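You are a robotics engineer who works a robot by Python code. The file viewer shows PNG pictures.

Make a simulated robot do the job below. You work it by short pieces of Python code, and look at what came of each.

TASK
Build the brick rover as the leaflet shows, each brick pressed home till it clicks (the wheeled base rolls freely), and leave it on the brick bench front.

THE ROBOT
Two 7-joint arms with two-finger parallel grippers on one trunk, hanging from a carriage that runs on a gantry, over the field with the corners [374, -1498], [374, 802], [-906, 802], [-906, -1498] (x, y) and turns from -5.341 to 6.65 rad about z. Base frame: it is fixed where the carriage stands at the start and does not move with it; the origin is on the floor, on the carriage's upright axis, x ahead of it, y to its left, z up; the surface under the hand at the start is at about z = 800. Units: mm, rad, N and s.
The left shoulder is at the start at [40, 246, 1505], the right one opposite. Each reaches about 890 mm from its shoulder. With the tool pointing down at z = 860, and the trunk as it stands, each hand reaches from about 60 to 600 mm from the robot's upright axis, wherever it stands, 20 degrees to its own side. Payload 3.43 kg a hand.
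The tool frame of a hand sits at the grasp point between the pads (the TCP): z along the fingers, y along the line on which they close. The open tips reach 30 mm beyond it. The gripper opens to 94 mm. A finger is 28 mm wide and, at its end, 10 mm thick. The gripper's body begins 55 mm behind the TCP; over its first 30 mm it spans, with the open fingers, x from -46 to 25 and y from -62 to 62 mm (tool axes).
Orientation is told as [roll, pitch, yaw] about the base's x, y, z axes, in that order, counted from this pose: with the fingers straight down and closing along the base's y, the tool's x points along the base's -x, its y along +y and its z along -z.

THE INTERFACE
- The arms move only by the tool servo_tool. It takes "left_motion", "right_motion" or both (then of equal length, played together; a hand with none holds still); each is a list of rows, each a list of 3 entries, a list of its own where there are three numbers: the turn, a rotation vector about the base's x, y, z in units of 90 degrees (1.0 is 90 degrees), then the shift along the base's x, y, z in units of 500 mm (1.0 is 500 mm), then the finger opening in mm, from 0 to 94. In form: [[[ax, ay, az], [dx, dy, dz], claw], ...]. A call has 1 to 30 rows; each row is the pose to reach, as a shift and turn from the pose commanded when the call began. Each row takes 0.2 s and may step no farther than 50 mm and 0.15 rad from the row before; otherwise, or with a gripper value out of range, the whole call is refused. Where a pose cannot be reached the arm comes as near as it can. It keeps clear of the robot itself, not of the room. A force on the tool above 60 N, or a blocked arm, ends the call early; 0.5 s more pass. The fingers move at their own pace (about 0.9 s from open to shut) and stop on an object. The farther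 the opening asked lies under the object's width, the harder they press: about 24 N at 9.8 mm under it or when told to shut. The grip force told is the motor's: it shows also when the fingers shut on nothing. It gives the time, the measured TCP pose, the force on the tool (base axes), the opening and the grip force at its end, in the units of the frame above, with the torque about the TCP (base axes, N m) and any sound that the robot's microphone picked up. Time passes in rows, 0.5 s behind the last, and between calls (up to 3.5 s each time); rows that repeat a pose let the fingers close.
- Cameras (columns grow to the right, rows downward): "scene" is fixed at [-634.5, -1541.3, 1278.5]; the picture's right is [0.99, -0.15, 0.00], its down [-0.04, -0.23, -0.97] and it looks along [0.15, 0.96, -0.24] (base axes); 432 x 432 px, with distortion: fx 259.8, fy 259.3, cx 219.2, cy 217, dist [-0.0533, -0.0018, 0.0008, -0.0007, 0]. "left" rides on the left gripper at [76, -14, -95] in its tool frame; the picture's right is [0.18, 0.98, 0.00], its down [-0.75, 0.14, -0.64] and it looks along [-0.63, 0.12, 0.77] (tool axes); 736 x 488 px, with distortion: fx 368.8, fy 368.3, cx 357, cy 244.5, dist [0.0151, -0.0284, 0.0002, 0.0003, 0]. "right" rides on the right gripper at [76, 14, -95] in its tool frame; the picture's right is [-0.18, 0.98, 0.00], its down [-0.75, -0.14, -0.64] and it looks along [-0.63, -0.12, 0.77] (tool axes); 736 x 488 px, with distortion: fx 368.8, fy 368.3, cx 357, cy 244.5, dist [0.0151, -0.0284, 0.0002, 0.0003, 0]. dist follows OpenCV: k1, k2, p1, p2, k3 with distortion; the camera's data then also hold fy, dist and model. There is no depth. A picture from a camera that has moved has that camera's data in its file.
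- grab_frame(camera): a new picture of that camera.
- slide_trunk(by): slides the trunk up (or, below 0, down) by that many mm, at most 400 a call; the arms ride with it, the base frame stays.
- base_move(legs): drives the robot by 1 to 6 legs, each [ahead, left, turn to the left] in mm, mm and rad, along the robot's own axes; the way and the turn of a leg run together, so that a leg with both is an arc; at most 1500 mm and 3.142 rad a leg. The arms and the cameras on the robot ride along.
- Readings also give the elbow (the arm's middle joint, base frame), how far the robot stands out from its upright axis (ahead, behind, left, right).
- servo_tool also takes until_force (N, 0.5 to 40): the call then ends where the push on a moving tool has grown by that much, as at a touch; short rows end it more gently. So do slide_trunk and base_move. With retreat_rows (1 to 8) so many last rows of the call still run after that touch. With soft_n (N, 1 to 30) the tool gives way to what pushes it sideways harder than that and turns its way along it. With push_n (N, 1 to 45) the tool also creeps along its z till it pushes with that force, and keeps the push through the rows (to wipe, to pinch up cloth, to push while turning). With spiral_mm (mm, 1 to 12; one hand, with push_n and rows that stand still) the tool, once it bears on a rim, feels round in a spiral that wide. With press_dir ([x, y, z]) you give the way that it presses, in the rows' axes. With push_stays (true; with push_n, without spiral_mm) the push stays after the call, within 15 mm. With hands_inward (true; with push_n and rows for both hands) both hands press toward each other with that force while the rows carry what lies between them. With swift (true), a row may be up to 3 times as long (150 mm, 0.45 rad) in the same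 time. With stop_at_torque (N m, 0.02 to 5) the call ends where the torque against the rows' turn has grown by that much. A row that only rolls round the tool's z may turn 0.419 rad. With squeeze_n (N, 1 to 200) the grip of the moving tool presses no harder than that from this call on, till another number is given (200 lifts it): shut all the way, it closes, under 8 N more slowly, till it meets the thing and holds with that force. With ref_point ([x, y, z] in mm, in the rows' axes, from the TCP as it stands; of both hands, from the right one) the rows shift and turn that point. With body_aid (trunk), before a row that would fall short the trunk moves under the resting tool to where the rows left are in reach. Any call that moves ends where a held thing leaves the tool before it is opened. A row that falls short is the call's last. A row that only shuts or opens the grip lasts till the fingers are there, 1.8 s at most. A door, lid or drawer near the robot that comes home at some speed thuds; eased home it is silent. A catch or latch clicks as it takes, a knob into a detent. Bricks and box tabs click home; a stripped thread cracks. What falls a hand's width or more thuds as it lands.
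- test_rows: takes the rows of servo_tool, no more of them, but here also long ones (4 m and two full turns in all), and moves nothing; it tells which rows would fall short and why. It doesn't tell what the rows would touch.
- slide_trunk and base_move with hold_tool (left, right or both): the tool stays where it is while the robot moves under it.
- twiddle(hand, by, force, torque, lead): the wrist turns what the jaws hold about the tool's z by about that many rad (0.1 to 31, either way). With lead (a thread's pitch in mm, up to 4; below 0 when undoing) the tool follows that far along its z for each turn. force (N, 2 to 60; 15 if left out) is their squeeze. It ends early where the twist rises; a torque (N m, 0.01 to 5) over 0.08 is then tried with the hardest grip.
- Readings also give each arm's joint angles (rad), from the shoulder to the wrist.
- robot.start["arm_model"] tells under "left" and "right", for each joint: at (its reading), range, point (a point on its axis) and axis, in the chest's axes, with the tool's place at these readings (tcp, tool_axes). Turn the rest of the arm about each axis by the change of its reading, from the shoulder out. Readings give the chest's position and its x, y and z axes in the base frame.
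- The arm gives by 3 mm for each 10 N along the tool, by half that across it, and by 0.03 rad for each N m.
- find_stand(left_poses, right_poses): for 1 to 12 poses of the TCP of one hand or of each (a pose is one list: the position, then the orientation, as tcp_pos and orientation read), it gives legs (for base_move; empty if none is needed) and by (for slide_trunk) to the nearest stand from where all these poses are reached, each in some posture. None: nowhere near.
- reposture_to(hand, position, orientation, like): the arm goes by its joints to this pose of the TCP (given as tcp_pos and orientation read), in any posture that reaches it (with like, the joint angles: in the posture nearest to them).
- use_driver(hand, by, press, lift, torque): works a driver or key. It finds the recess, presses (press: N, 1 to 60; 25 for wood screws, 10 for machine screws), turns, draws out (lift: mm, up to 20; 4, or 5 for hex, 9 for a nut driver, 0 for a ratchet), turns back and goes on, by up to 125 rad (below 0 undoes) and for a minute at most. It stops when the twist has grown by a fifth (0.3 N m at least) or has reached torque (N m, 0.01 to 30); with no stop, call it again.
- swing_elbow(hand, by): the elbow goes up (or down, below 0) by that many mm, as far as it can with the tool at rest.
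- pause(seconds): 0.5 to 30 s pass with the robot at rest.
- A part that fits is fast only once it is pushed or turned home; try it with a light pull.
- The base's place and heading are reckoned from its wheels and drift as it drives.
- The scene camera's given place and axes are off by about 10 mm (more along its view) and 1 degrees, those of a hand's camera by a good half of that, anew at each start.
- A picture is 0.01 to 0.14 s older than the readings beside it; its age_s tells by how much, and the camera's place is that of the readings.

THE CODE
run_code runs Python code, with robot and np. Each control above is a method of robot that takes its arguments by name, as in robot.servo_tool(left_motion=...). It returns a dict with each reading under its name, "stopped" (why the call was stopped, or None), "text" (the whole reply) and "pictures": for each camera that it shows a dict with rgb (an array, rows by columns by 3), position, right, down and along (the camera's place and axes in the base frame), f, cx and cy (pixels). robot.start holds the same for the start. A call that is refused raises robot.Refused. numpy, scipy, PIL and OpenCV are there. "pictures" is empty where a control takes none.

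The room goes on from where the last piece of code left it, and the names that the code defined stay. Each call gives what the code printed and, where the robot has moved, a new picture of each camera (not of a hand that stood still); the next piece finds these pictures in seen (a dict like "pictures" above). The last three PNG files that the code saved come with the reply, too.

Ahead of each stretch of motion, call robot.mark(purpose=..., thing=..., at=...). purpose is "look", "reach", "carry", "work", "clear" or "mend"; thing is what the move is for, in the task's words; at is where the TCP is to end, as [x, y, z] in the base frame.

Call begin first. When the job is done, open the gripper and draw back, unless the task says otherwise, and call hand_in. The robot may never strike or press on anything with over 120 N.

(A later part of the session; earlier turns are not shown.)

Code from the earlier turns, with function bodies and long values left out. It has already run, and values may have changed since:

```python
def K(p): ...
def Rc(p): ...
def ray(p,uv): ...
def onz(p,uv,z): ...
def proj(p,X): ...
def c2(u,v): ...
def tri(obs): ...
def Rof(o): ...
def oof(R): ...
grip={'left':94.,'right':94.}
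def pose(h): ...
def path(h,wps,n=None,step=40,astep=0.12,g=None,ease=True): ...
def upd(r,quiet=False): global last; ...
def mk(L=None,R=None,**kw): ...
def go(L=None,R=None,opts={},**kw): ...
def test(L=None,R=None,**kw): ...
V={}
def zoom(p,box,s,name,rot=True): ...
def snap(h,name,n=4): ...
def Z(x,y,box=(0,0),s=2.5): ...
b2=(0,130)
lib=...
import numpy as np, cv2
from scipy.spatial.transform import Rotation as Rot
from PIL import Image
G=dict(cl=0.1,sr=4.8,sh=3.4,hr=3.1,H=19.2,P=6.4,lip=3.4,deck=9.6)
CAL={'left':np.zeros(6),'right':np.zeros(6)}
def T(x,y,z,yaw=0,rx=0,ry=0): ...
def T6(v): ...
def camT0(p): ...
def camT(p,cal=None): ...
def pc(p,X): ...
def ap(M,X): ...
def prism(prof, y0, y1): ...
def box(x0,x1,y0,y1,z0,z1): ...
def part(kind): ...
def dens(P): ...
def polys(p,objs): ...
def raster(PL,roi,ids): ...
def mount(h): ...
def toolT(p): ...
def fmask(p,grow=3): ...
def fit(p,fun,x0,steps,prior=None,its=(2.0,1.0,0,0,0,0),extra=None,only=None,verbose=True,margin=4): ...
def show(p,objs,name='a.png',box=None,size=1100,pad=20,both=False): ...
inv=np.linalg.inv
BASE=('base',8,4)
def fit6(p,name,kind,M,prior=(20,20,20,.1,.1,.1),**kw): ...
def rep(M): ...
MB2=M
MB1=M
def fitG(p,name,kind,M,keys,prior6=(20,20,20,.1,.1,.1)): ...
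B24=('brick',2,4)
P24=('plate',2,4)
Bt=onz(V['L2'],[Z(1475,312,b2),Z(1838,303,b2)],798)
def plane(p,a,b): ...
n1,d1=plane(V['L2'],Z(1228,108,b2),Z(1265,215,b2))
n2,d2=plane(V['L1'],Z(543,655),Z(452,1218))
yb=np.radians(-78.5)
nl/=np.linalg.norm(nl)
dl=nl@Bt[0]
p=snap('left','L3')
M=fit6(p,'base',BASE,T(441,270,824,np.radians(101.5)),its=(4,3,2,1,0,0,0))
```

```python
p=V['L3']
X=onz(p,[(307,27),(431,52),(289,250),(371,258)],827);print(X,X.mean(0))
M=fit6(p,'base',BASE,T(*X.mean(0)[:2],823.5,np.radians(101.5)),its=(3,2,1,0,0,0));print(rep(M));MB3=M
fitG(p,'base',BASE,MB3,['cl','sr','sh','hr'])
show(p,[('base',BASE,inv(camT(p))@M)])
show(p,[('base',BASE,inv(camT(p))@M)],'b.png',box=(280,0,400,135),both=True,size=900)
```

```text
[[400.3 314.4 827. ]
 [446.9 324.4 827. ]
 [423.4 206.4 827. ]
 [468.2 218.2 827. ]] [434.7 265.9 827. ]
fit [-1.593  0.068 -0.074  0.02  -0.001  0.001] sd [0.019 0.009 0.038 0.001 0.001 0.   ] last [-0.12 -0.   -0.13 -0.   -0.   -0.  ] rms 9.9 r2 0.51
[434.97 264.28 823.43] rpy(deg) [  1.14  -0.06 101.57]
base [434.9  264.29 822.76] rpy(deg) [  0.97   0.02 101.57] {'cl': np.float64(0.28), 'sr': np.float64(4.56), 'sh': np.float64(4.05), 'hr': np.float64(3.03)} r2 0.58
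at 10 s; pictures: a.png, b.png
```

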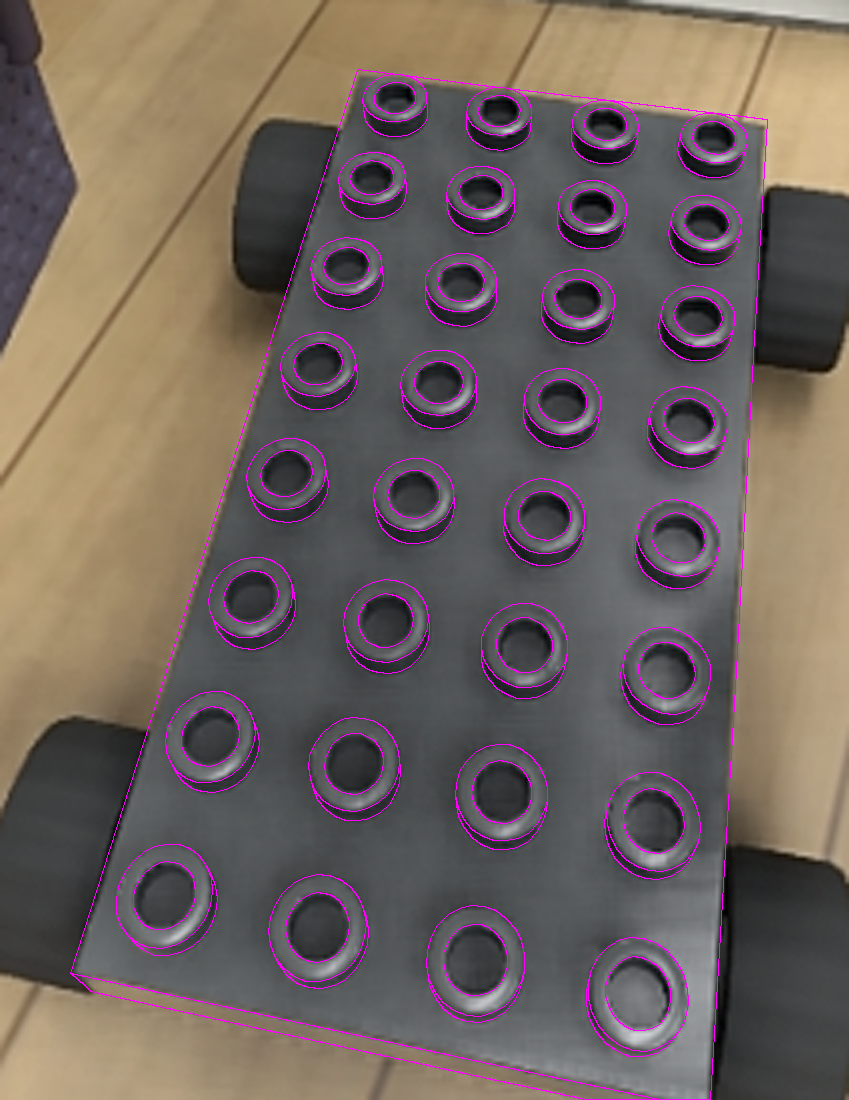

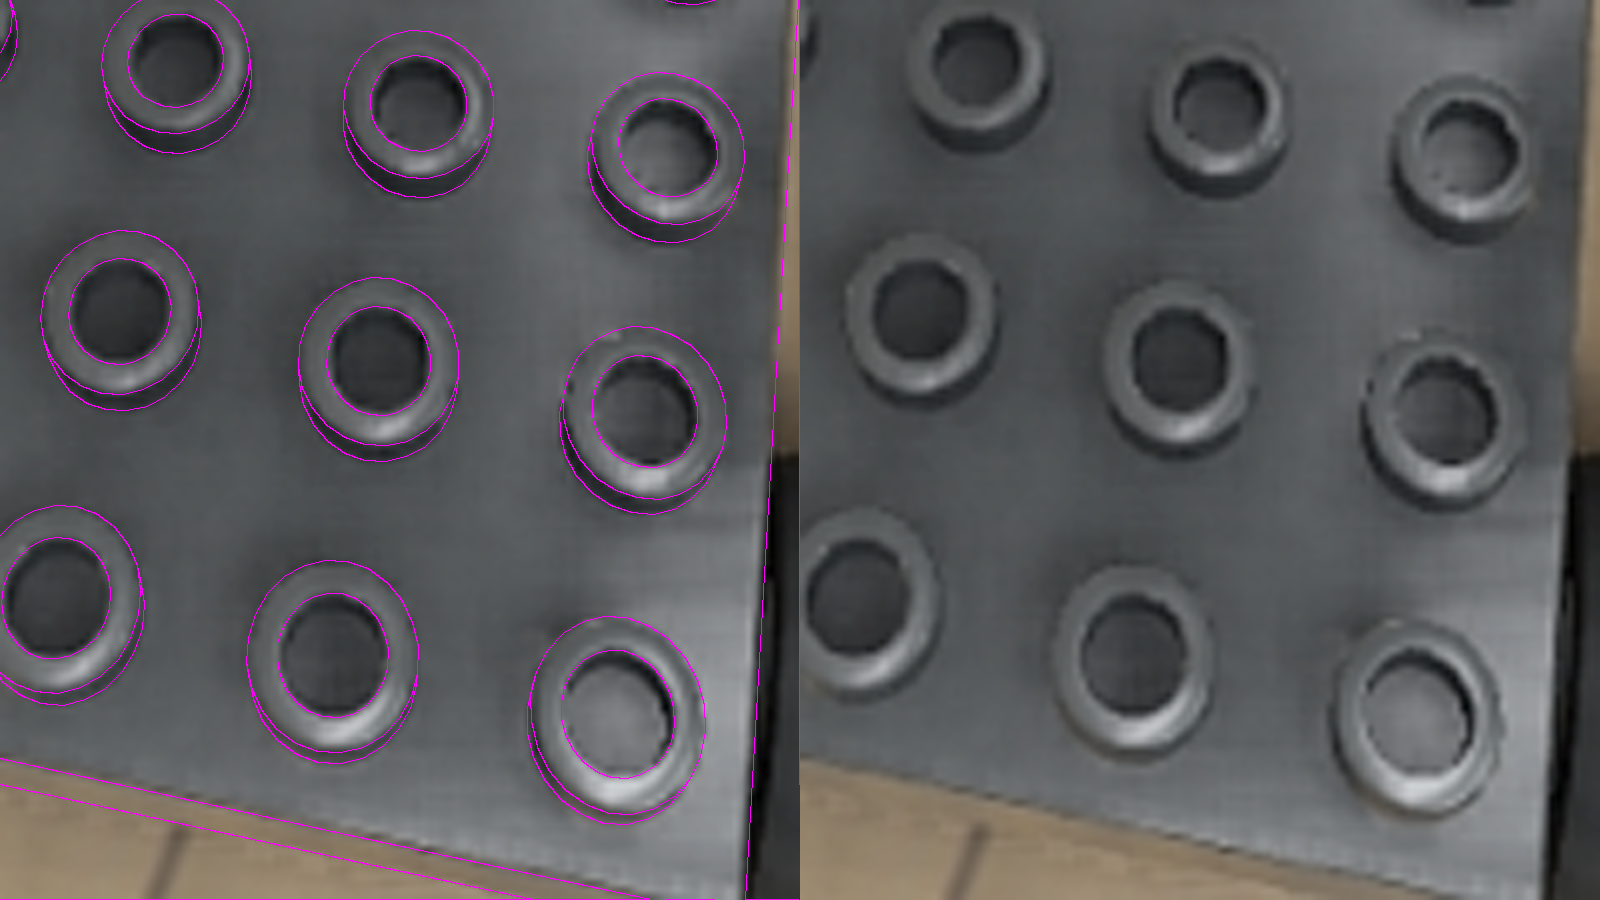

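```python
old=lib[lib.index("            B=ring(G['sr'],0)"):lib.index("                cen=Hh[k,:-1]")]
new='''            B=ring(G['sr'],0);Md=ring(G['sr'],G['sh']-G['ch']);Tp=ring(G['sr']-G['cr'],G['sh']);Hh=ring(G['hr'],G['sh']);Hb=ring(G['hr'],G['hb'])
            for k,s in enumerate(st):
                for j in range(0,NS,3):
                    vis=[i for i in range(j,j+3) if (o[:2]-s[:2]-CS[i]*G['sr'])@(CS[i]+CS[i+1])>0]
                    if vis:
                        a,b=vis[0],vis[-1]+2
                        out.append(((name,'s',j//3),np.r_[B[k,a:b],Md[k,a:b][::-1]]))
                for j in range(0,NS,3):
                    m_=CS[j+1]+CS[j+2];m_=m_/np.linalg.norm(m_)
                    if (o[:2]-s[:2]-m_*G['sr'])@m_*G['ch']+(o[2]-s[2]-G['sh'])*G['cr']>0:
                        out.append(((name,'c',j//3),np.r_[Md[k,j:j+4],Tp[k,j:j+4][::-1]]))
                out.append(((name,'t',0),Tp[k,:-1]))
'''
lib=lib.replace(old,new).replace("G=dict(cl=0.1,sr=4.8,sh=3.4,hr=3.1,","G=dict(cl=0.25,sr=4.65,sh=4.4,ch=0.8,cr=0.7,hb=0.5,hr=3.0,")
exec(lib)
MB3=fitG(V['L3'],'base',BASE,MB3@T(0,0,-1),['cl','sr','sh','hr','ch','cr','hb'])
MB3=fitG(V['L3'],'base',BASE,MB3,['cl','sr','sh','hr','ch','cr','hb'])
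MB1=fitG(V['L1'],'base',BASE,MB1@T(0,0,-1),['cl','sr','sh','hr','ch','cr','deck'])
MB2=fitG(V['L2'],'base',BASE,MB2@T(0,0,-1),['cl','sr','sh','hr','ch','cr','deck'])
show(V['L3'],[('base',BASE,inv(camT(V['L3']))@MB3)])
```

```text
base [434.97 264.18 822.49] rpy(deg) [  0.98   0.1  101.56] {'cl': np.float64(0.22), 'sr': np.float64(4.56), 'sh': np.float64(4.22), 'hr': np.float64(3.07), 'ch': np.float64(0.07), 'cr': np.float64(1.02), 'hb': np.float64(0.5)} r2 0.64
base [434.97 264.17 822.47] rpy(deg) [  0.97   0.1  101.56] {'cl': np.float64(0.21), 'sr': np.float64(4.56), 'sh': np.float64(4.22), 'hr': np.float64(3.07), 'ch': np.float64(0.07), 'cr': np.float64(1.03), 'hb': np.float64(0.51)} r2 0.64
base [447.41 271.07 826.7 ] rpy(deg) [ -0.03   0.37 101.29] {'cl': np.float64(-0.1), 'sr': np.float64(4.6), 'sh': np.float64(4.13), 'hr': np.float64(2.74), 'ch': np.float64(0.19), 'cr': np.float64(0.3), 'deck': np.float64(13.36)} r2 0.67
base [438.49 269.72 822.71] rpy(deg) [  0.19   0.86 101.6 ] {'cl': np.float64(0.38), 'sr': np.float64(4.42), 'sh': np.float64(3.99), 'hr': np.float64(2.91), 'ch': np.float64(0.41), 'cr': np.float64(0.39), 'deck': np.float64(14.52)} r2 0.68
at 10 s; pictures: a.png
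```

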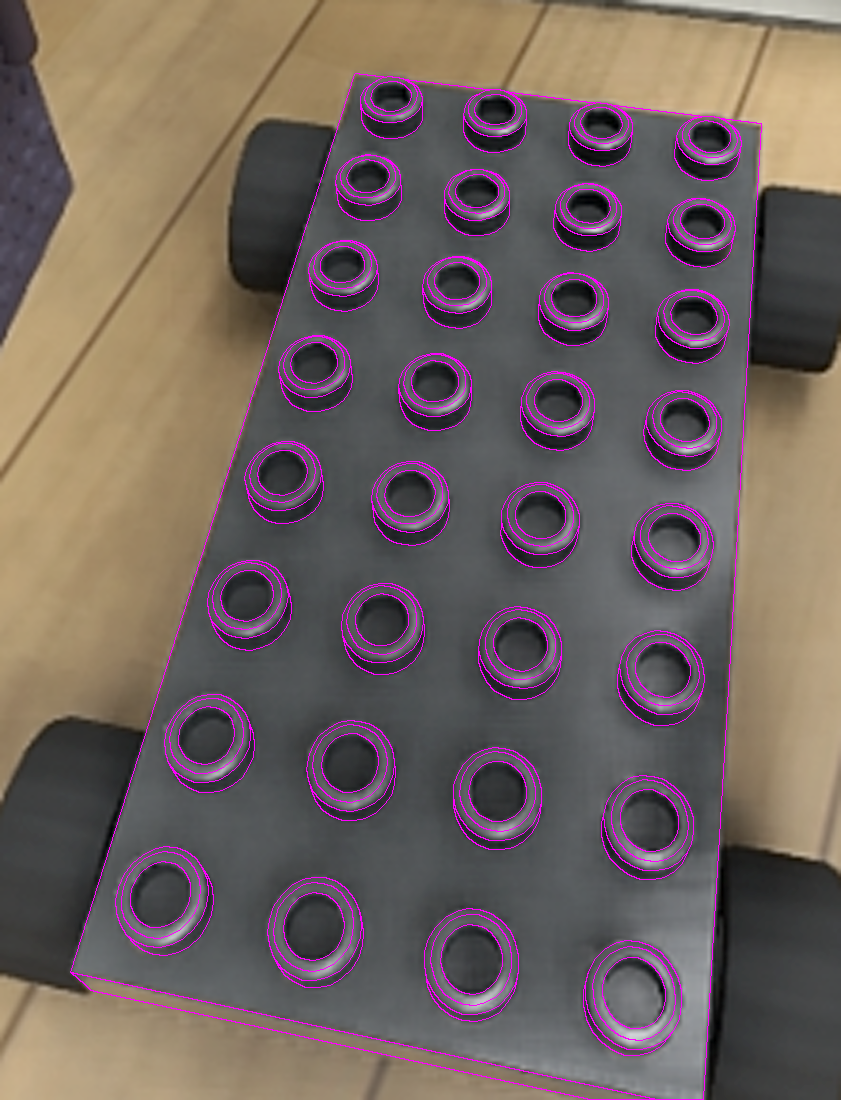

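```python
G.update(cl=0.2,sr=4.56,sh=4.2,hr=3.05,ch=0.1,cr=0.9,hb=0.5,deck=9.6)
from scipy.optimize import least_squares
TILE=('tile',2,2);SL2=('slope',2,2);SL4=('slope',2,4);RND=('round',1,1)
OBS=[];KIND={}
def observe(vn,name,kind,M,add=True,**kw):
    p=V[vn];M=fit6(p,name,kind,M,**kw);KIND[name]=kind
    if add:
        OBS[:]=[o for o in OBS if not(o[0]==vn and o[1]==name)]
        OBS.append((vn,name,inv(camT(p))@M,fit.H.copy()))
    print('  ',vn,name,rep(M));return M
def v6(M): return np.r_[M[:3,3],Rot.from_matrix(M[:3,:3]).as_rotvec()]
EX=[]   # extra residual functions of (cal dict, params)
OBJ={};PAR=dict(table=800.,deck=24.)
VE={}
def solve(sp=0.6,sa=0.002,verbose=True):
    names=sorted({o[1] for o in OBS});views=sorted({o[0] for o in OBS})
    x0=[*CAL['left'],*CAL['right'],PAR['table'],PAR['deck']]
    for n in names:
        o=[o for o in OBS if o[1]==n][-1];M=camT(V[o[0]])@o[2];x0+=[M[0,3],M[1,3],np.arctan2(M[1,0],M[0,0])]
    nv=len(x0);x0+=[0]*(6*len(views))
    Ws=[]
    for o in OBS:
        C=inv(o[3]+np.diag([1e-3]*3+[1]*3))*9+np.diag([.1**2]*3+[.003**2,.003**2,.001**2]);Ws.append(np.linalg.cholesky(inv(C)).T)
    TT={v:toolT(V[v]) for v in views}
    def f(x):
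        cal={'left':x[:6],'right':x[6:12]}
        R=[x[:12]/np.tile([4,4,4,.01,.01,.01],2),[(x[12]-800)/5,(x[13]-24)/5],x[nv:]/np.tile([sp]*3+[sa]*3,len(views))]
        Cs={v:TT[v]@T6(x[nv+6*i:nv+6*i+6])@mount(V[v]['hand'])@T6(cal[V[v]['hand']]) for i,v in enumerate(views)}
        for o,W in zip(OBS,Ws):
            k=14+3*names.index(o[1]);M=T(x[k],x[k+1],x[12]+(x[13] if KIND[o[1]][0]=='base' else 0),x[k+2])
            R.append(W@v6(inv(Cs[o[0]]@o[2])@M))
        for e in EX: R.append(e(cal,x[12],x[13]))
        return np.concatenate(R)
    s=least_squares(f,x0,x_scale='jac',loss='soft_l1',f_scale=2.0);x=s.x
    CAL['left']=x[:6].copy();CAL['right']=x[6:12].copy();PAR.update(table=x[12],deck=x[13])
    sd=np.sqrt(np.diag(inv(s.jac.T@s.jac)))
    for i,n in enumerate(names):
        k=14+3*i;OBJ[n]=T(x[k],x[k+1],x[12]+(x[13] if KIND[n][0]=='base' else 0),x[k+2])
    for i,v in enumerate(views): VE[v]=x[nv+6*i:nv+6*i+6]
    if verbose:
        for h,k in(('left',0),('right',6)): print(h,np.round(x[k:k+3],2).tolist(),np.round(np.degrees(x[k+3:k+6]),2).tolist(),'sd',np.round(sd[k:k+3],2).tolist(),np.round(np.degrees(sd[k+3:k+6]),2).tolist())
        print('table %.2f (%.2f) deck %.2f (%.2f) cost %.1f n %d'%(x[12],sd[12],x[13],sd[13],s.cost,len(s.fun)-len(x)))
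        for n in names: print('  ',n,rep(OBJ[n]))
        if verbose>1:
            for v in views: print('  ',v,np.round(VE[v][:3],2).tolist(),np.round(np.degrees(VE[v][3:]),2).tolist())
observe('L1','base0',BASE,MB1);observe('L2','base0',BASE,MB2);observe('L3','base0',BASE,MB3)
Mg=observe('L2','greenL',B24,T(219.5,387,797,np.radians(-46)),prior=(20,20,20,.02,.02,.1))
My=observe('L2','yel',P24,T(263,288.6,796,0),prior=(20,20,20,.02,.02,.1))
X=onz(V['L2'],[Z(*a,b2) for a in [(1103,466),(1186,445),(1222,523),(1136,546)]],803);print(X)
Mt=observe('L2','tile',TILE,T(*X.mean(0)[:2],796.6,np.radians(25)),prior=(20,20,20,.02,.02,.1))
X=onz(V['L3'],[(34,162),(88,157),(114,207),(64,209)],803);print(X)
Mt3=observe('L3','tile',TILE,T(*X.mean(0)[:2],796.6,np.radians(25)),prior=(20,20,20,.02,.02,.1))
Mgr=observe('L2','grey',B24,T(197,201,797,np.radians(22.5)),prior=(20,20,20,.02,.02,.1),its=(3,2,1,0,0,0))
p=V['L2'];C=inv(camT(p))
show(p,[('g',B24,C@Mg),('y',P24,C@My),('t',TILE,C@Mt),('gr',B24,C@Mgr)],size=1700)
show(V['L3'],[('t',TILE,inv(camT(V['L3']))@Mt3)],'b.png',size=600,both=True)
solve(verbose=2)
```

```text
fit [-0.26   0.307  0.233 -0.     0.001 -0.001] sd [0.041 0.046 0.043 0.001 0.001 0.001] last [-0.04  0.06  0.05  0.    0.   -0.  ] rms 13.3 r2 0.66
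   L1 base0 [447.15 270.75 826.94] rpy(deg) [ -0.06   0.43 101.21]
fit [ 0.091  1.42   0.715  0.004 -0.001  0.001] sd [0.037 0.074 0.077 0.002 0.002 0.002] last [ 0.   -0.12  0.04  0.   -0.    0.  ] rms 13.0 r2 0.56
   L2 base0 [437.08 269.54 823.43] rpy(deg) [  0.43   0.83 101.65]
fit [-0.002 -0.001  0.037  0.     0.    -0.   ] sd [0.014 0.007 0.027 0.001 0.    0.   ] last [-0.01 -0.   -0.01 -0.    0.   -0.  ] rms 8.6 r2 0.63
   L3 base0 [434.97 264.17 822.51] rpy(deg) [  0.98   0.11 101.56]
fit [-1.573  2.776 -4.712 -0.04  -0.02  -0.003] sd [0.046 0.049 0.077 0.001 0.002 0.001] last [-0.07  0.04 -0.08 -0.    0.    0.  ] rms 12.2 r2 0.76
   L2 greenL [220.4  390.06 792.29] rpy(deg) [ -2.27  -1.16 -46.13]
fit [ 0.242 -0.014 -2.044 -0.058  0.015  0.007] sd [0.037 0.034 0.091 0.003 0.003 0.001] last [ 0.03  0.03 -0.18 -0.    0.    0.  ] rms 10.3 r2 0.78
   L2 yel [263.24 288.59 793.96] rpy(deg) [-3.32  0.89  0.4 ]
[[307.7 209.3 803. ]
 [321.2 181.  803. ]
 [294.  168.3 803. ]
 [280.8 196.3 803. ]]
fit [ 1.37  -1.338 -3.565  0.018  0.013  0.011] sd [0.068 0.051 0.158 0.005 0.004 0.002] last [ 0.14 -0.06 -0.18  0.   -0.01  0.  ] rms 8.0 r2 0.84
   L2 tile [302.71 188.07 793.04] rpy(deg) [ 1.02  0.74 25.66]
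[[281.4 193.9 803. ]
 [309.3 208.1 803. ]
 [322.  178.7 803. ]
 [294.2 165.9 803. ]]
fit [-0.606 -0.687  0.346  0.018 -0.014  0.009] sd [0.085 0.061 0.102 0.002 0.001 0.002] last [-0.25 -0.22 -0.33  0.    0.    0.  ] rms 8.3 r2 0.79
   L3 tile [301.48 185.77 796.95] rpy(deg) [ 1.06 -0.82 25.51]
fit [ 0.217  0.076 -4.389  0.024  0.009  0.008] sd [0.042 0.047 0.089 0.002 0.002 0.001] last [ 0.1  -0.04 -0.17  0.   -0.   -0.  ] rms 9.9 r2 0.72
   L2 grey [197.17 201.15 792.61] rpy(deg) [ 1.35  0.51 22.99]
left [-3.42, 1.51, -12.1] [-0.12, 0.74, -0.0] sd [1.12, 1.66, 1.52] [0.12, 0.2, 0.17]
right [0.0, -0.0, -0.0] [-0.0, -0.0, -0.0] sd [4.0, 4.0, 4.0] [0.57, 0.57, 0.57]
table 803.28 (2.14) deck 30.15 (0.35) cost 84.1 n 33
   base0 [431.8  269.82 833.43] rpy(deg) [  0.    0.  102.1]
   greenL [214.56 389.65 803.28] rpy(deg) [  0.    0.  -45.8]
   grey [192.56 200.   803.28] rpy(deg) [ 0.    0.   23.31]
   tile [297.88 187.82 803.28] rpy(deg) [ 0.    0.   26.17]
   yel [258.17 288.45 803.28] rpy(deg) [0.   0.   1.33]
   L1 [0.13, -0.55, -0.52] [-0.07, 0.05, -0.04]
   L2 [-0.31, 0.26, 1.01] [0.09, -0.03, 0.07]
   L3 [0.23, 0.16, -0.46] [-0.04, -0.02, -0.05]
at 10 s; pictures: a.png, b.png
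```

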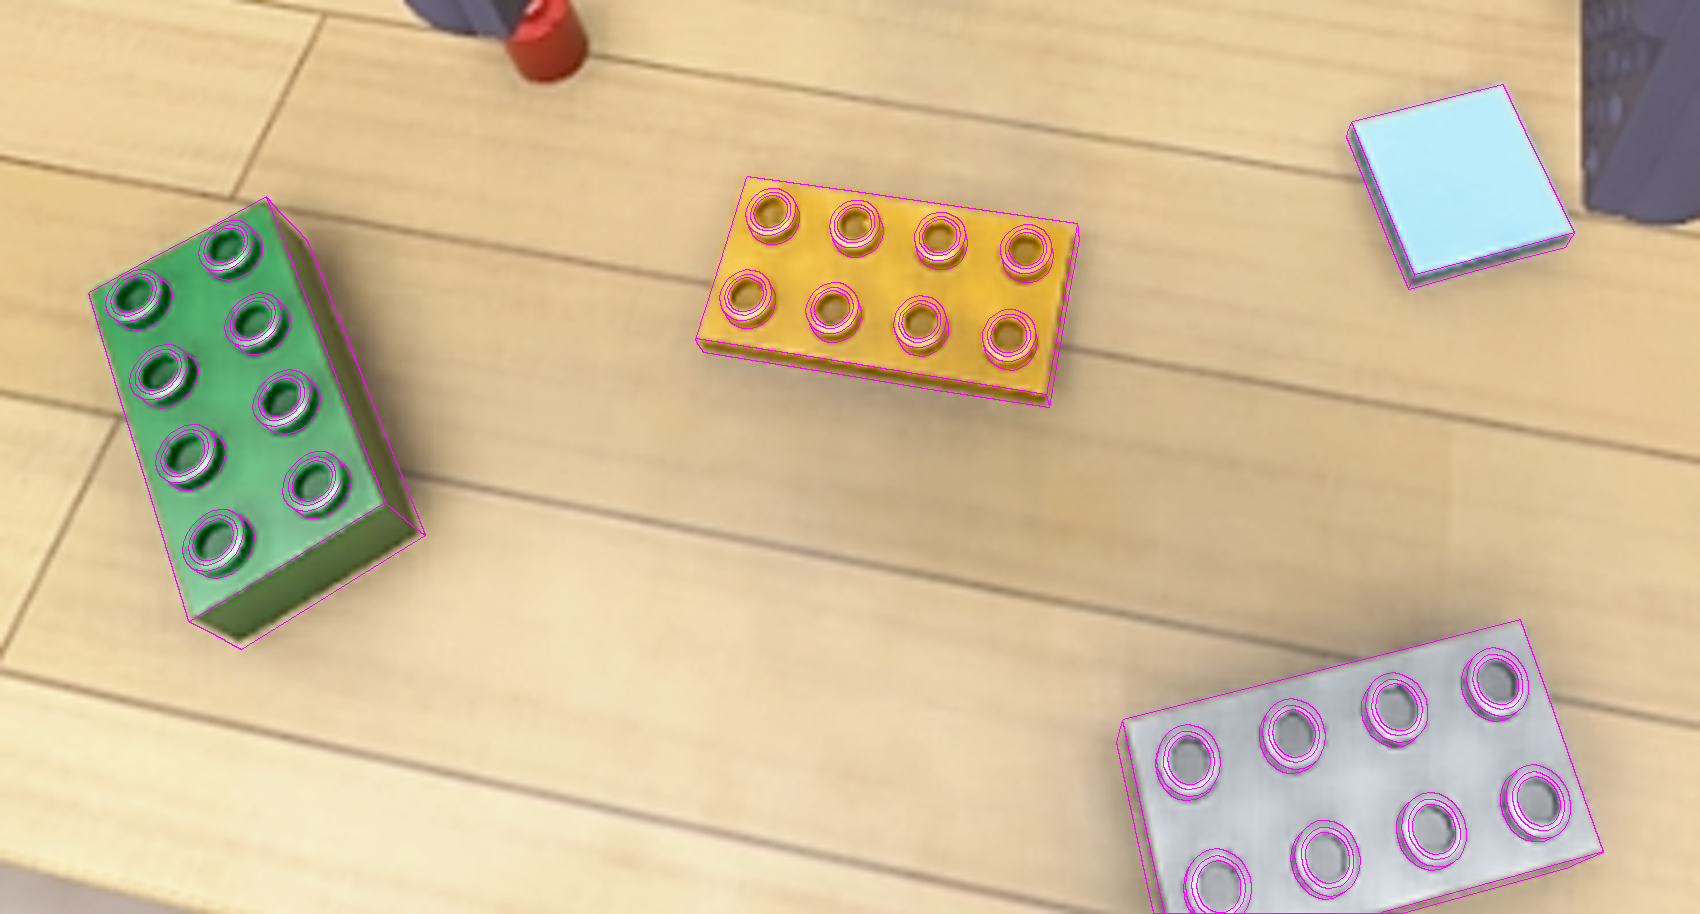

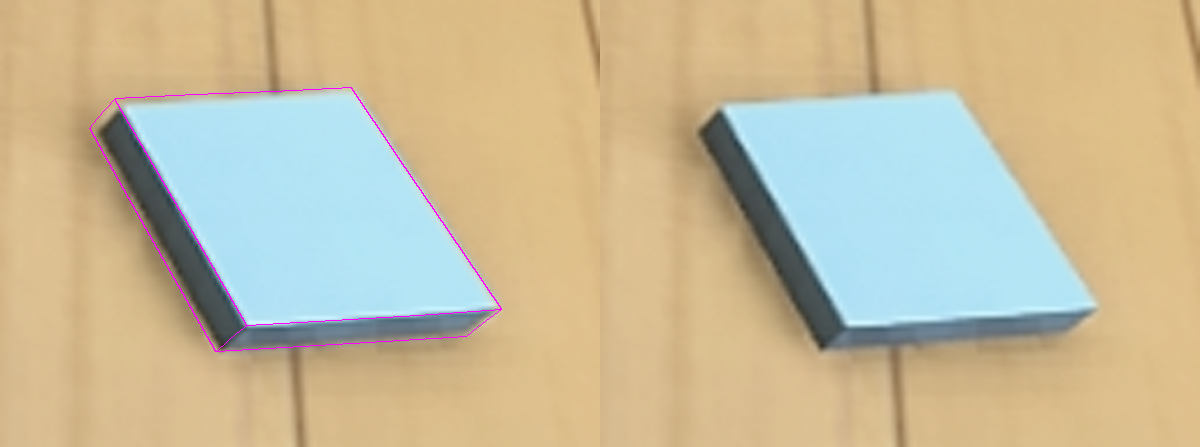

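```python
def crop(p,box,s,marks=None):
    a,b,c,d=box;im=cv2.resize(p['rgb'][b:d,a:c],None,fx=s,fy=s,interpolation=cv2.INTER_CUBIC)
    im=(255*(im/255.)**0.7).astype(np.uint8)
    for u in range((a+9)//10*10,c,10):
        X=int((u-a+0.5)*s);cv2.line(im,(X,0),(X,10),(255,255,0),1);cv2.putText(im,str(u),(X-14,24),0,0.4,(255,255,0),1)
    for v in range((b+9)//10*10,d,10):
        Y=int((v-b+0.5)*s);cv2.line(im,(0,Y),(10,Y),(255,255,0),1);cv2.putText(im,str(v),(12,Y+4),0,0.4,(255,255,0),1)
    for pts,col in marks or []:
        for u,v in pts: cv2.drawMarker(im,(int((u-a+0.5)*s),int((v-b+0.5)*s)),col,0,12,1)
    return im
p=V['L3']
FP=np.array([(x,y,30) for x in(-14,14) for y in(-47,47,-57,57)])
m0=pc(p,ap(inv(mount('left')),FP));m1=pc(p,ap(inv(mount('left')@T6(CAL['left'])),FP))
mk_=[(m0,(255,0,0)),(m1,(0,255,0))]
Image.fromarray(np.concatenate([crop(p,(180,135,280,265),8,mk_),crop(p,(440,160,540,290),8,mk_)],1)).save('a.png')
p=V['R1']
m0=pc(p,ap(inv(mount('right')),FP));mk_=[(m0,(255,0,0))]
Image.fromarray(np.concatenate([crop(p,(185,150,285,280),8,mk_),crop(p,(475,105,575,235),8,mk_)],1)).save('b.png')
```

```text
at 10 s; pictures: a.png, b.png
```

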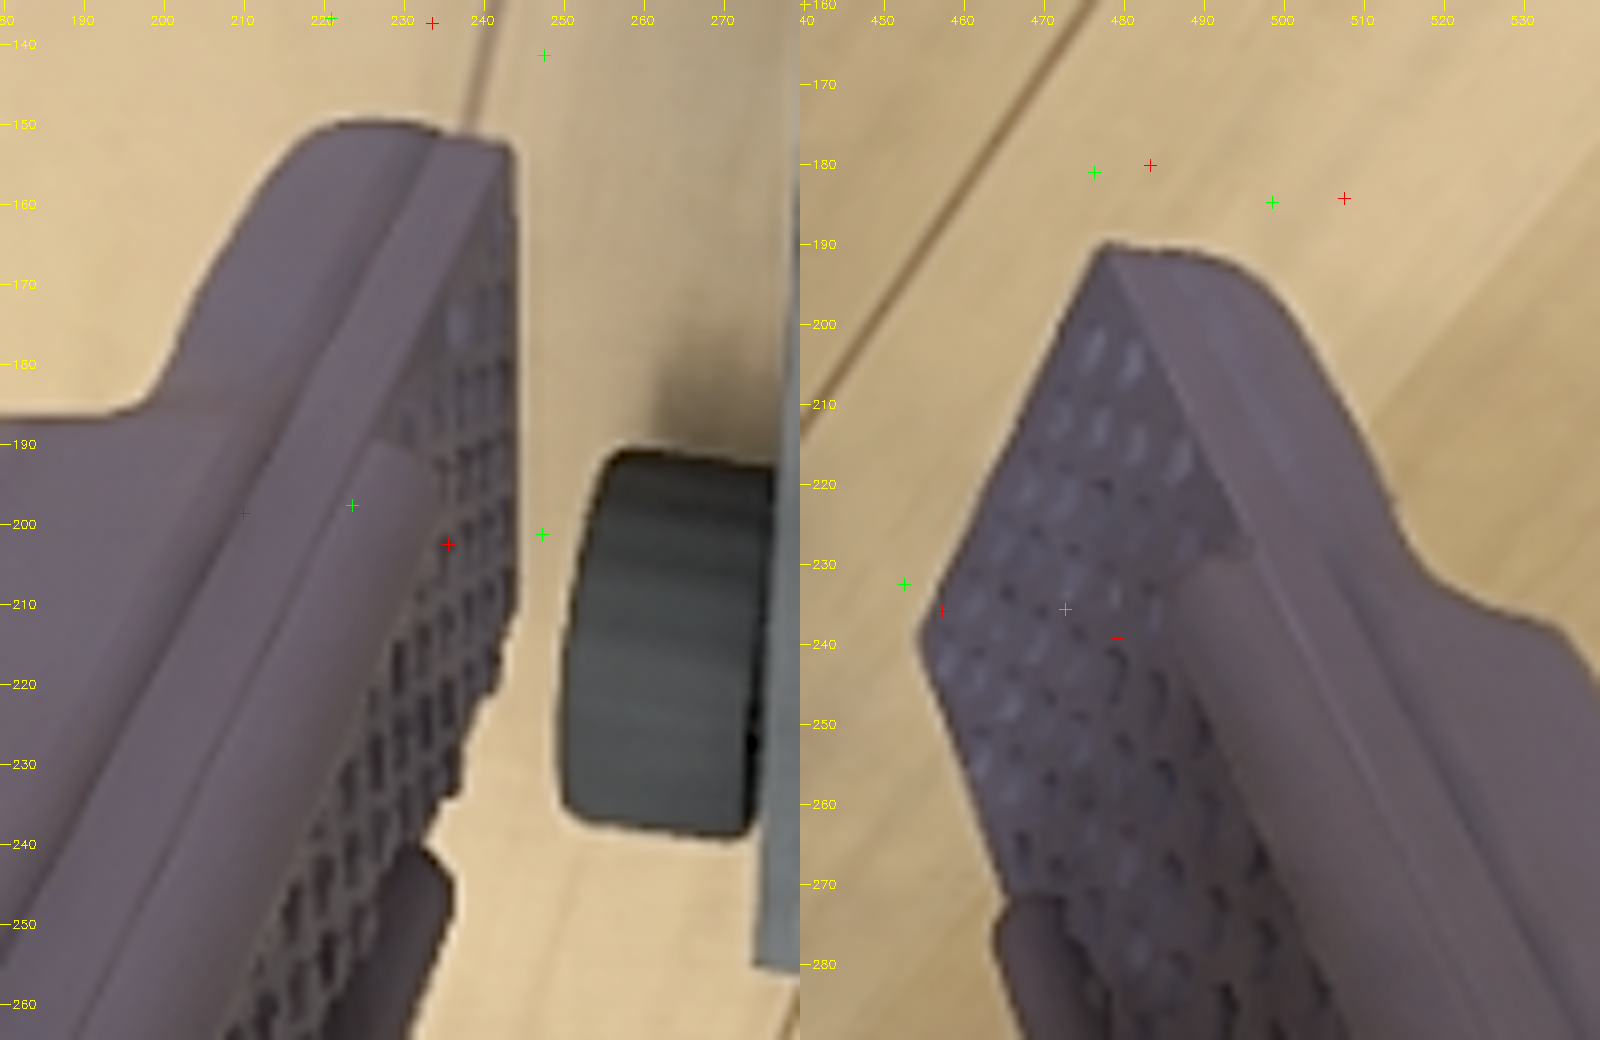

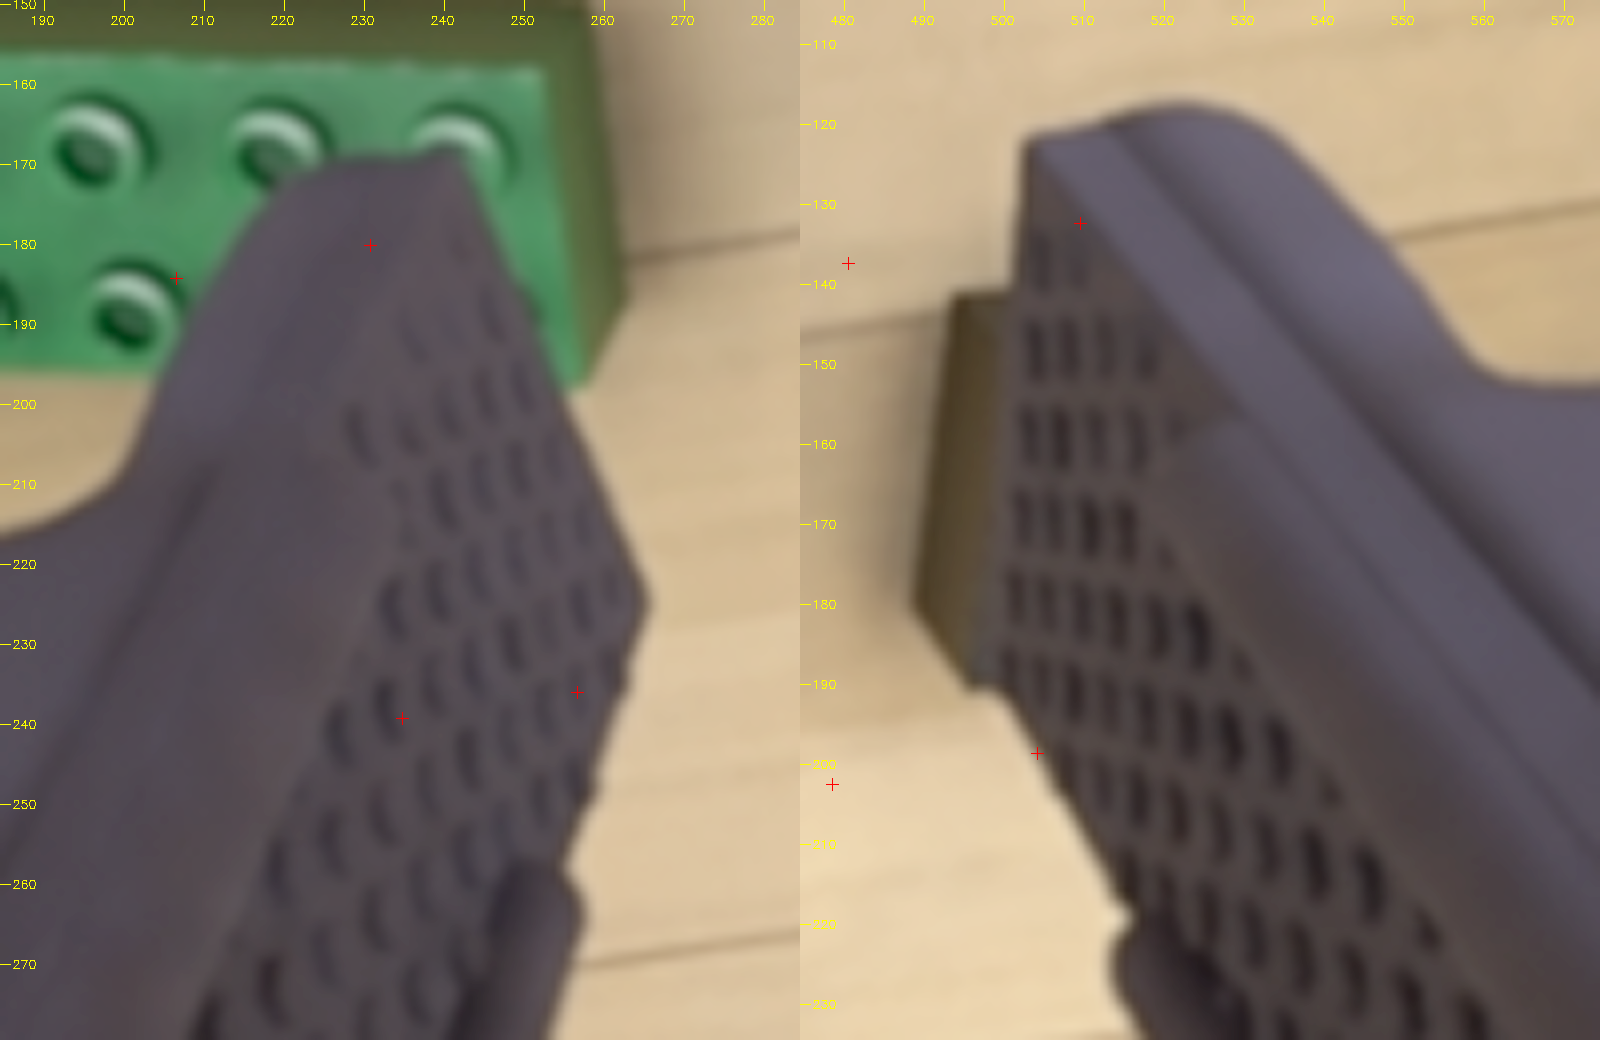

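```python
TIP={'left':np.array([(243.8,152.3),(244.3,211),(477.6,189.8),(454.3,239)]),'right':np.array([(241.7,167.5),(265.8,225),(502.7,121.8),(499.5,190.5)])}
def tipres(cal,tb,dk):
    R=[]
    for h,vn in(('left','L3'),('right','R1')):
        P=np.array([(13.6,-47.05,30),(-13.6,-47.05,30),(13.6,47.05,30),(-13.6,47.05,30)])
        R.append(((pc(V[vn],ap(inv(mount(h)@T6(cal[h])),P))-TIP[h])/0.8).ravel())
    return np.concatenate(R)
EX[:]=[tipres]
def fit6(p,name,kind,M,prior=(20,20,20,.1,.1,.1),others=(),**kw):
    Mc=inv(camT(p))@M
    top=np.array([0,0,0 if kind[0]=='base' else (G['P'] if kind[0] in('plate','tile') else G['H'])])
    o=-Mc[:3,:3].T@Mc[:3,3];d=top-o;D=np.linalg.norm(d);d/=D
    a=np.cross(d,[0.3,1,0.1]);a/=np.linalg.norm(a);b=np.cross(d,a)
    size=max(8*np.hypot(kind[1],kind[2]),10);px=D/369
    B=np.zeros((6,6));B[:3,:3]=np.c_[a,b,d];B[3:,3:]=np.eye(3)
    for i in range(3): B[:3,3+i]=-np.cross(np.eye(3)[i],top)
    st=np.array([.6*px,.6*px,.8*px*D/size,1.2*px/size,1.2*px/size,.8*px/size])
    pr=np.array(prior,float);pr[:3]=pr[:3].max()
    x=fit(p,lambda x:list(others)+[(name,kind,Mc@T6(B@x))],np.zeros(6),st,prior=pr,only=[name],**kw)
    Bi=inv(B);fit.H=Bi.T@fit.H@Bi
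    return M@T6(B@x)
def cur(vn,name):
    o=[o for o in OBS if o[0]==vn and o[1]==name][0];return camT(V[vn])@o[2]
for o in list(OBS): observe(o[0],o[1],KIND[o[1]],cur(o[0],o[1]),prior=(20,20,20,.03,.03,.1),its=(1,0,0,0,0),verbose=False)
solve(verbose=2)
print(np.round(tipres(CAL,0,0)*0.8,1))
```

```text
L1 base0 [432.01 269.19 833.77] rpy(deg) [ -0.09   0.37 101.82]
   L2 base0 [433.69 270.5  832.86] rpy(deg) [ -0.06   0.24 102.09]
   L3 base0 [431.59 269.5  832.91] rpy(deg) [  0.35   0.13 102.05]
   L2 greenL [215.36 392.95 799.03] rpy(deg) [ -0.03  -0.28 -46.03]
   L2 yel [259.26 289.41 800.6 ] rpy(deg) [-0.42 -0.43  1.5 ]
   L2 tile [301.35 186.91 796.39] rpy(deg) [-1.21 -2.21 26.26]
   L3 tile [295.46 185.13 800.09] rpy(deg) [ 0.14  0.41 26.05]
   L2 grey [192.72 199.4  800.27] rpy(deg) [ 0.4   0.29 23.32]
left [-3.43, -2.35, -9.39] [-0.02, 0.86, 0.28] sd [0.43, 0.37, 0.51] [0.11, 0.13, 0.12]
right [-4.49, 3.94, 5.77] [-0.01, -0.44, -0.21] sd [1.49, 1.24, 0.49] [0.5, 0.53, 0.21]
table 796.01 (0.66) deck 32.28 (0.30) cost 23.3 n 49
   base0 [432.03 270.89 828.28] rpy(deg) [  0.     0.   101.92]
   greenL [213.47 393.65 796.01] rpy(deg) [  0.     0.   -46.14]
   grey [190.71 200.17 796.01] rpy(deg) [ 0.    0.   23.16]
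   tile [296.68 188.21 796.01] rpy(deg) [ 0.    0.   26.03]
   yel [257.45 290.4  796.01] rpy(deg) [0.   0.   1.44]
   L1 [0.87, 0.11, 0.3] [0.03, 0.1, -0.1]
   L2 [0.07, 0.05, -0.66] [0.01, -0.04, -0.03]
   L3 [-0.26, 0.43, -0.12] [-0.03, -0.04, -0.0]
[ 0.4 -0.5  0.1 -1.  -0.5  0.4 -0.6  1.4 -0.4 -0.   0.5  0.2  0.5  0.3 -0.8 -0.4]
at 10 s; pictures: none, as the robot has not moved
```

```python
def hold(h,w,n=1,**opts):
    r=robot.servo_tool(**{h+'_motion':[[[0,0,0],[0,0,0],w]]*n},**opts);grip[h]=w;return upd(r)
yb=np.radians(101.9-180)
r=go([((432.3,270.8,846),(0,0,yb),82)],step=20)
r=hold('left',52,1,squeeze_n=200)
p=snap('left','L4')
print(rep(toolT(p)))
M=observe('L4','baseH',BASE,OBJ['base0'],add=False)
print(rep(inv(toolT(p))@M))
```

```text
t 11.1 stopped None
  left [433.9, 270.5, 845.6] [-0.001, 0.001, -1.367] F [1.5, -0.8, 0.0] T [0.02, 0.03, 0.01] w 81.8 0.1
  right [250.7, -299.5, 962.1] [0.001, 0.096, 0.004] F [0.2, 0.7, -0.2] T [0.02, -0.03, 0.02] w 94.2 0.1
  > left joints allow a turn about the tool's z of: [4.189, -2.269]
t 12.1 stopped None
  left [433.2, 272.0, 845.6] [0.001, 0.001, -1.367] F [0.1, 0.2, 0.4] T [-0.01, 0.01, -0.05] w 62.7 24.3
  right [250.8, -299.4, 962.1] [0.001, 0.096, 0.004] F [-0.7, 0.0, 0.9] T [0.0, 0.03, 0.03] w 94.2 0.1
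  > left joints allow a turn about the tool's z of: [4.189, -2.269]
[432.96 272.04 844.81] rpy(deg) [-179.93    0.02  101.66]
fit [-0.191  0.963  0.542 -0.003  0.006  0.002] sd [0.01  0.012 0.046 0.001 0.001 0.   ] last [-0.1   0.13 -0.03 -0.    0.    0.  ] rms 9.7 r2 0.26
   L4 baseH [433.09 270.55 828.15] rpy(deg) [ -0.15   0.34 102.05]
[-1.48 -0.15 16.66] rpy(deg) [179.78  -0.32  -0.39]
at 12 s; pictures: scene, left
```

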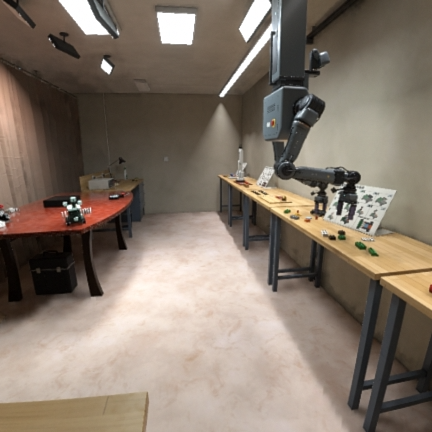

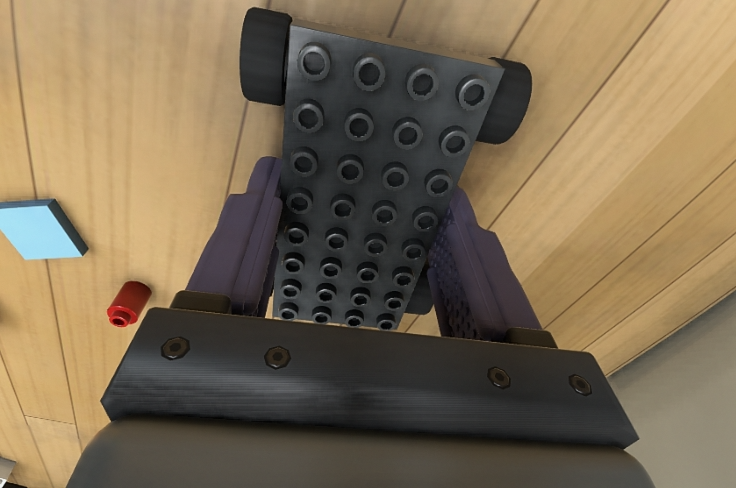

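```python
M=observe('L4','base0',BASE,M,its=(1.5,1,0,0,0,0,0),add=False);print(rep(inv(toolT(p))@M))
show(p,[('b',BASE,inv(camT(p))@M)])
w=[((430,272,885),(0,0,yb)),((340,240,908),(0,0,-0.95)),((282,100,905),(0,0,-0.3)),((275,-15,880),(0,0,0)),((275,-20,853),(0,0,0))]
test(w)
robot.mark(purpose="carry",thing="wheeled base",at=[275,-20,845])
r=go(w,step=30)
def down(h,dz,F,n=None,**o):
    n=n or max(int(np.ceil(dz/3)),1)
    rows=[[[0,0,0],[0,0,-dz*(i+1)/n/500],grip[h]] for i in range(n)]
    return upd(robot.servo_tool(**{h+'_motion':rows},until_force=F,**o))
r=down('left',12,3,n=6)
```

```text
fit [-0.275  0.414  0.374  0.005 -0.005 -0.002] sd [0.005 0.006 0.022 0.    0.    0.   ] last [-0.  0. -0. -0. -0. -0.] rms 7.2 r2 0.59
   L4 base0 [433.58 270.17 828.09] rpy(deg) [  0.14   0.07 101.93]
[-1.96  0.25 16.72] rpy(deg) [-179.93   -0.05   -0.27]
every row is in reach
t 16.2 stopped stopped in row 19 (left hand): the held thing left the tool; the commanded pose is now the measured one
  left [275.1, -1.4, 889.4] [-0.011, 0.004, -0.018] F [-0.1, 0.2, -0.3] T [0.01, 0.02, 0.03] w 51.5 0.0
  right [250.8, -299.0, 962.0] [0.001, 0.096, 0.004] F [-0.1, -1.4, 0.8] T [0.04, 0.01, -0.01] w 94.2 0.0
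  > left joints allow a turn about the tool's z of: [6.283, -1.047]
  > stopped in row 19 (left hand): the held thing left the tool; the commanded pose is now the measured one
t 17.7 stopped None
  left [274.4, -1.7, 878.7] [-0.006, 0.004, -0.019] F [-0.2, 1.1, 0.0] T [-0.02, 0.01, -0.01] w 51.5 0.1
  right [250.8, -299.5, 962.1] [0.001, 0.096, 0.004] F [-0.5, 0.4, -0.2] T [0.01, -0.01, 0.03] w 94.2 0.0
  > left joints allow a turn about the tool's z of: [6.283, -0.873]
at 18 s; pictures: scene, left, a.png
```

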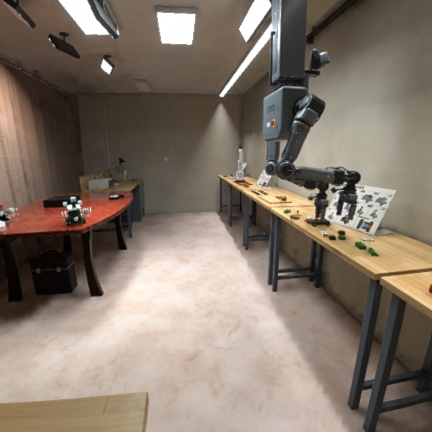

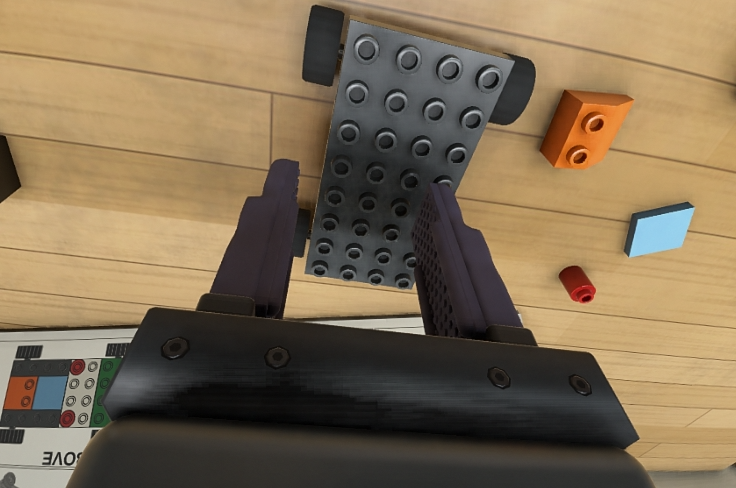

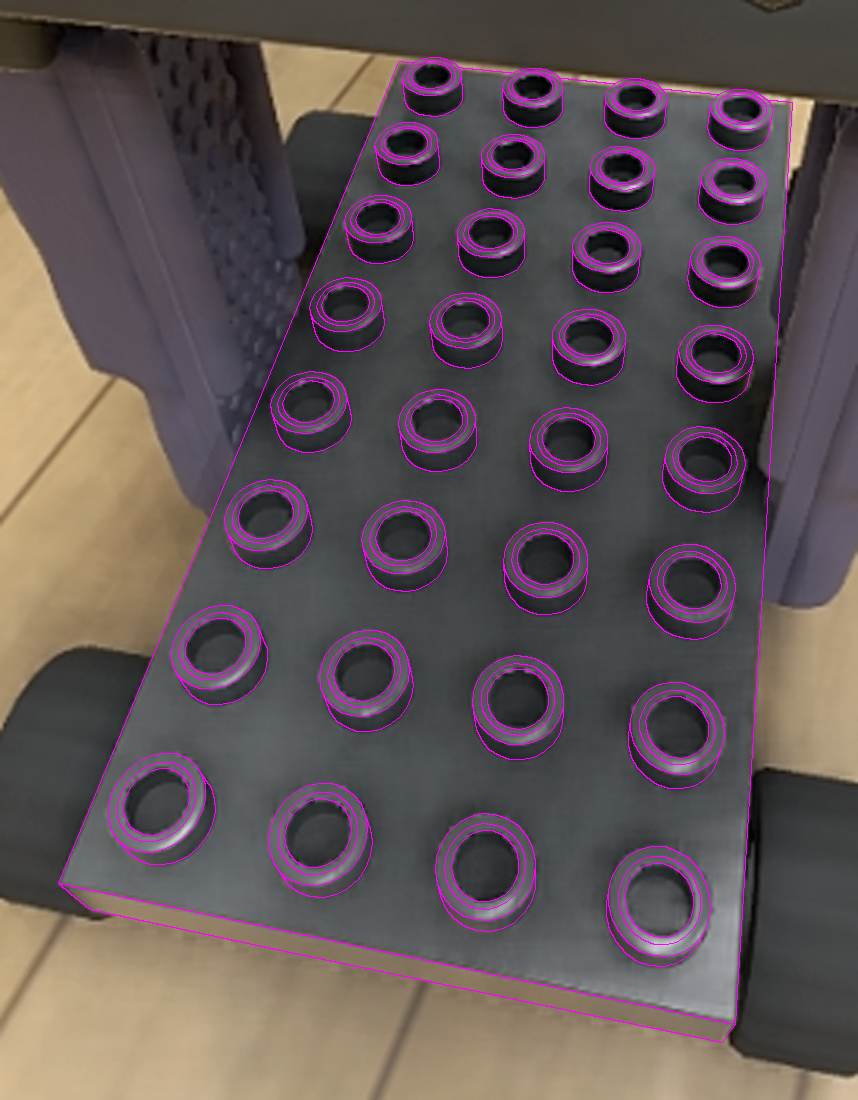

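```python
p=snap('left','L5')
print(rep(toolT(p)))
def onzc(p,uv,z):
    C=camT(p);uv=np.array(uv,float).reshape(-1,1,2)
    n=cv2.undistortPoints(uv,K(p),np.array(p['dist'],float)).reshape(-1,2)
    d=np.c_[n,np.ones(len(n))]@C[:3,:3].T;o=C[:3,3]
    return o+d*((z-o[2])/d[:,2])[:,None]
X=onzc(p,[(366,47),(488,78),(319,269),(402,283)],832.5);print(X,X.mean(0))
a=X[2]+X[3]-X[0]-X[1]
MB=observe('L5','base1',BASE,T(*X.mean(0)[:2],828.3,np.arctan2(a[1],a[0])),its=(2,1,0,0,0,0))
observe('L5','tile',TILE,OBJ['tile'],prior=(20,20,20,.03,.03,.1),its=(3,2,1,0,0,0))
observe('L4','tile',TILE,OBJ['tile'],prior=(20,20,20,.03,.03,.1),its=(3,2,1,0,0,0))
X=onzc(p,[(594,123),(579,157)],819.5);print(X)
a=X[1]-X[0];yo=np.arctan2(a[1],a[0])+np.pi/2
Mo=observe('L5','orange',SL2,T(*X.mean(0)[:2],796,yo)@T(8,0,0),prior=(20,20,20,.03,.03,.1))
Mo2=observe('L2','orange',SL2,Mo,prior=(20,20,20,.03,.03,.1),its=(3,2,1,0,0,0))
X=onzc(p,[(585,296)],819.5);print(X)
Mr=observe('L5','red1',RND,T(*X[0][:2],796),prior=(20,20,20,.02,.02,.001))
Mr4=observe('L4','red1',RND,Mr,prior=(20,20,20,.02,.02,.001),its=(3,2,1,0,0,0))
C=inv(camT(p))
show(p,[('b',BASE,C@MB),('o',SL2,C@Mo),('r',RND,C@Mr),('t',TILE,C@cur('L5','tile'))],size=1700)
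show(V['L4'],[('r',RND,inv(camT(V['L4']))@Mr4)],'b.png',size=600,both=True)
```

```text
[275.1   -2.92 878.03] rpy(deg) [-179.6   -0.2  178.9]
[[220.6 -10.  832.5]
 [223.2  37.2 832.5]
 [332.1 -15.  832.5]
 [335.3  32.4 832.5]] [277.8  11.2 832.5]
fit [ 0.236 -0.332  0.401  0.008 -0.003 -0.001] sd [0.014 0.015 0.073 0.001 0.001 0.   ] last [ 0.09 -0.1   0.13  0.   -0.    0.  ] rms 13.6 r2 0.29
   L5 base1 [278.26  11.48 828.16] rpy(deg) [ 0.47 -0.17 -2.59]
fit [ 0.064 -0.488  3.047  0.005 -0.007 -0.005] sd [0.022 0.019 0.406 0.002 0.002 0.002] last [-0.    0.02  0.27  0.    0.    0.  ] rms 7.2 r2 0.88
   L5 tile [297.63 190.77 794.47] rpy(deg) [ 0.27 -0.41 25.73]
fit [-0.225  0.669  1.839  0.001  0.003 -0.003] sd [0.015 0.016 0.275 0.002 0.001 0.001] last [-0.02 -0.01 -0.06  0.    0.   -0.  ] rms 6.0 r2 0.89
   L4 tile [296.12 186.44 795.33] rpy(deg) [ 0.04  0.15 25.83]
[[235.8  96.2 819.5]
 [252.1  98.6 819.5]]
fit [ 0.902  0.43   1.072  0.004 -0.005 -0.046] sd [0.022 0.019 0.248 0.002 0.002 0.002] last [ 0.04 -0.   -0.25  0.   -0.   -0.  ] rms 7.2 r2 0.80
   L5 orange [243.58 106.59 795.77] rpy(deg) [ 0.22 -0.26 95.52]
fit [-0.752  0.047  2.601 -0.005  0.021 -0.005] sd [0.026 0.028 0.536 0.004 0.004 0.003] last [-0.   -0.02  0.28 -0.    0.    0.  ] rms 8.9 r2 0.75
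   L2 orange [244.39 104.52 793.76] rpy(deg) [-0.06  0.94 95.25]
[[340.4 155.5 819.5]]
fit [ 0.972 -1.09   8.419  0.019 -0.009 -0.   ] sd [0.032 0.03  0.691 0.006 0.005 0.001] last [ 0.02 -0.01  0.12 -0.    0.   -0.  ] rms 6.8 r2 0.89
   L5 red1 [345.76 161.58 792.28] rpy(deg) [ 1.07 -0.5  -0.01]
fit [ -0.632   3.609 -15.027   0.001  -0.011  -0.   ] sd [0.282 0.301 6.958 0.019 0.015 0.001] last [-0.05  0.08 -0.14 -0.   -0.01  0.  ] rms 13.2 r2 0.43
   L4 red1 [347.97 171.8  803.73] rpy(deg) [ 1.12 -1.11 -0.02]
at 18 s; pictures: a.png, b.png
```

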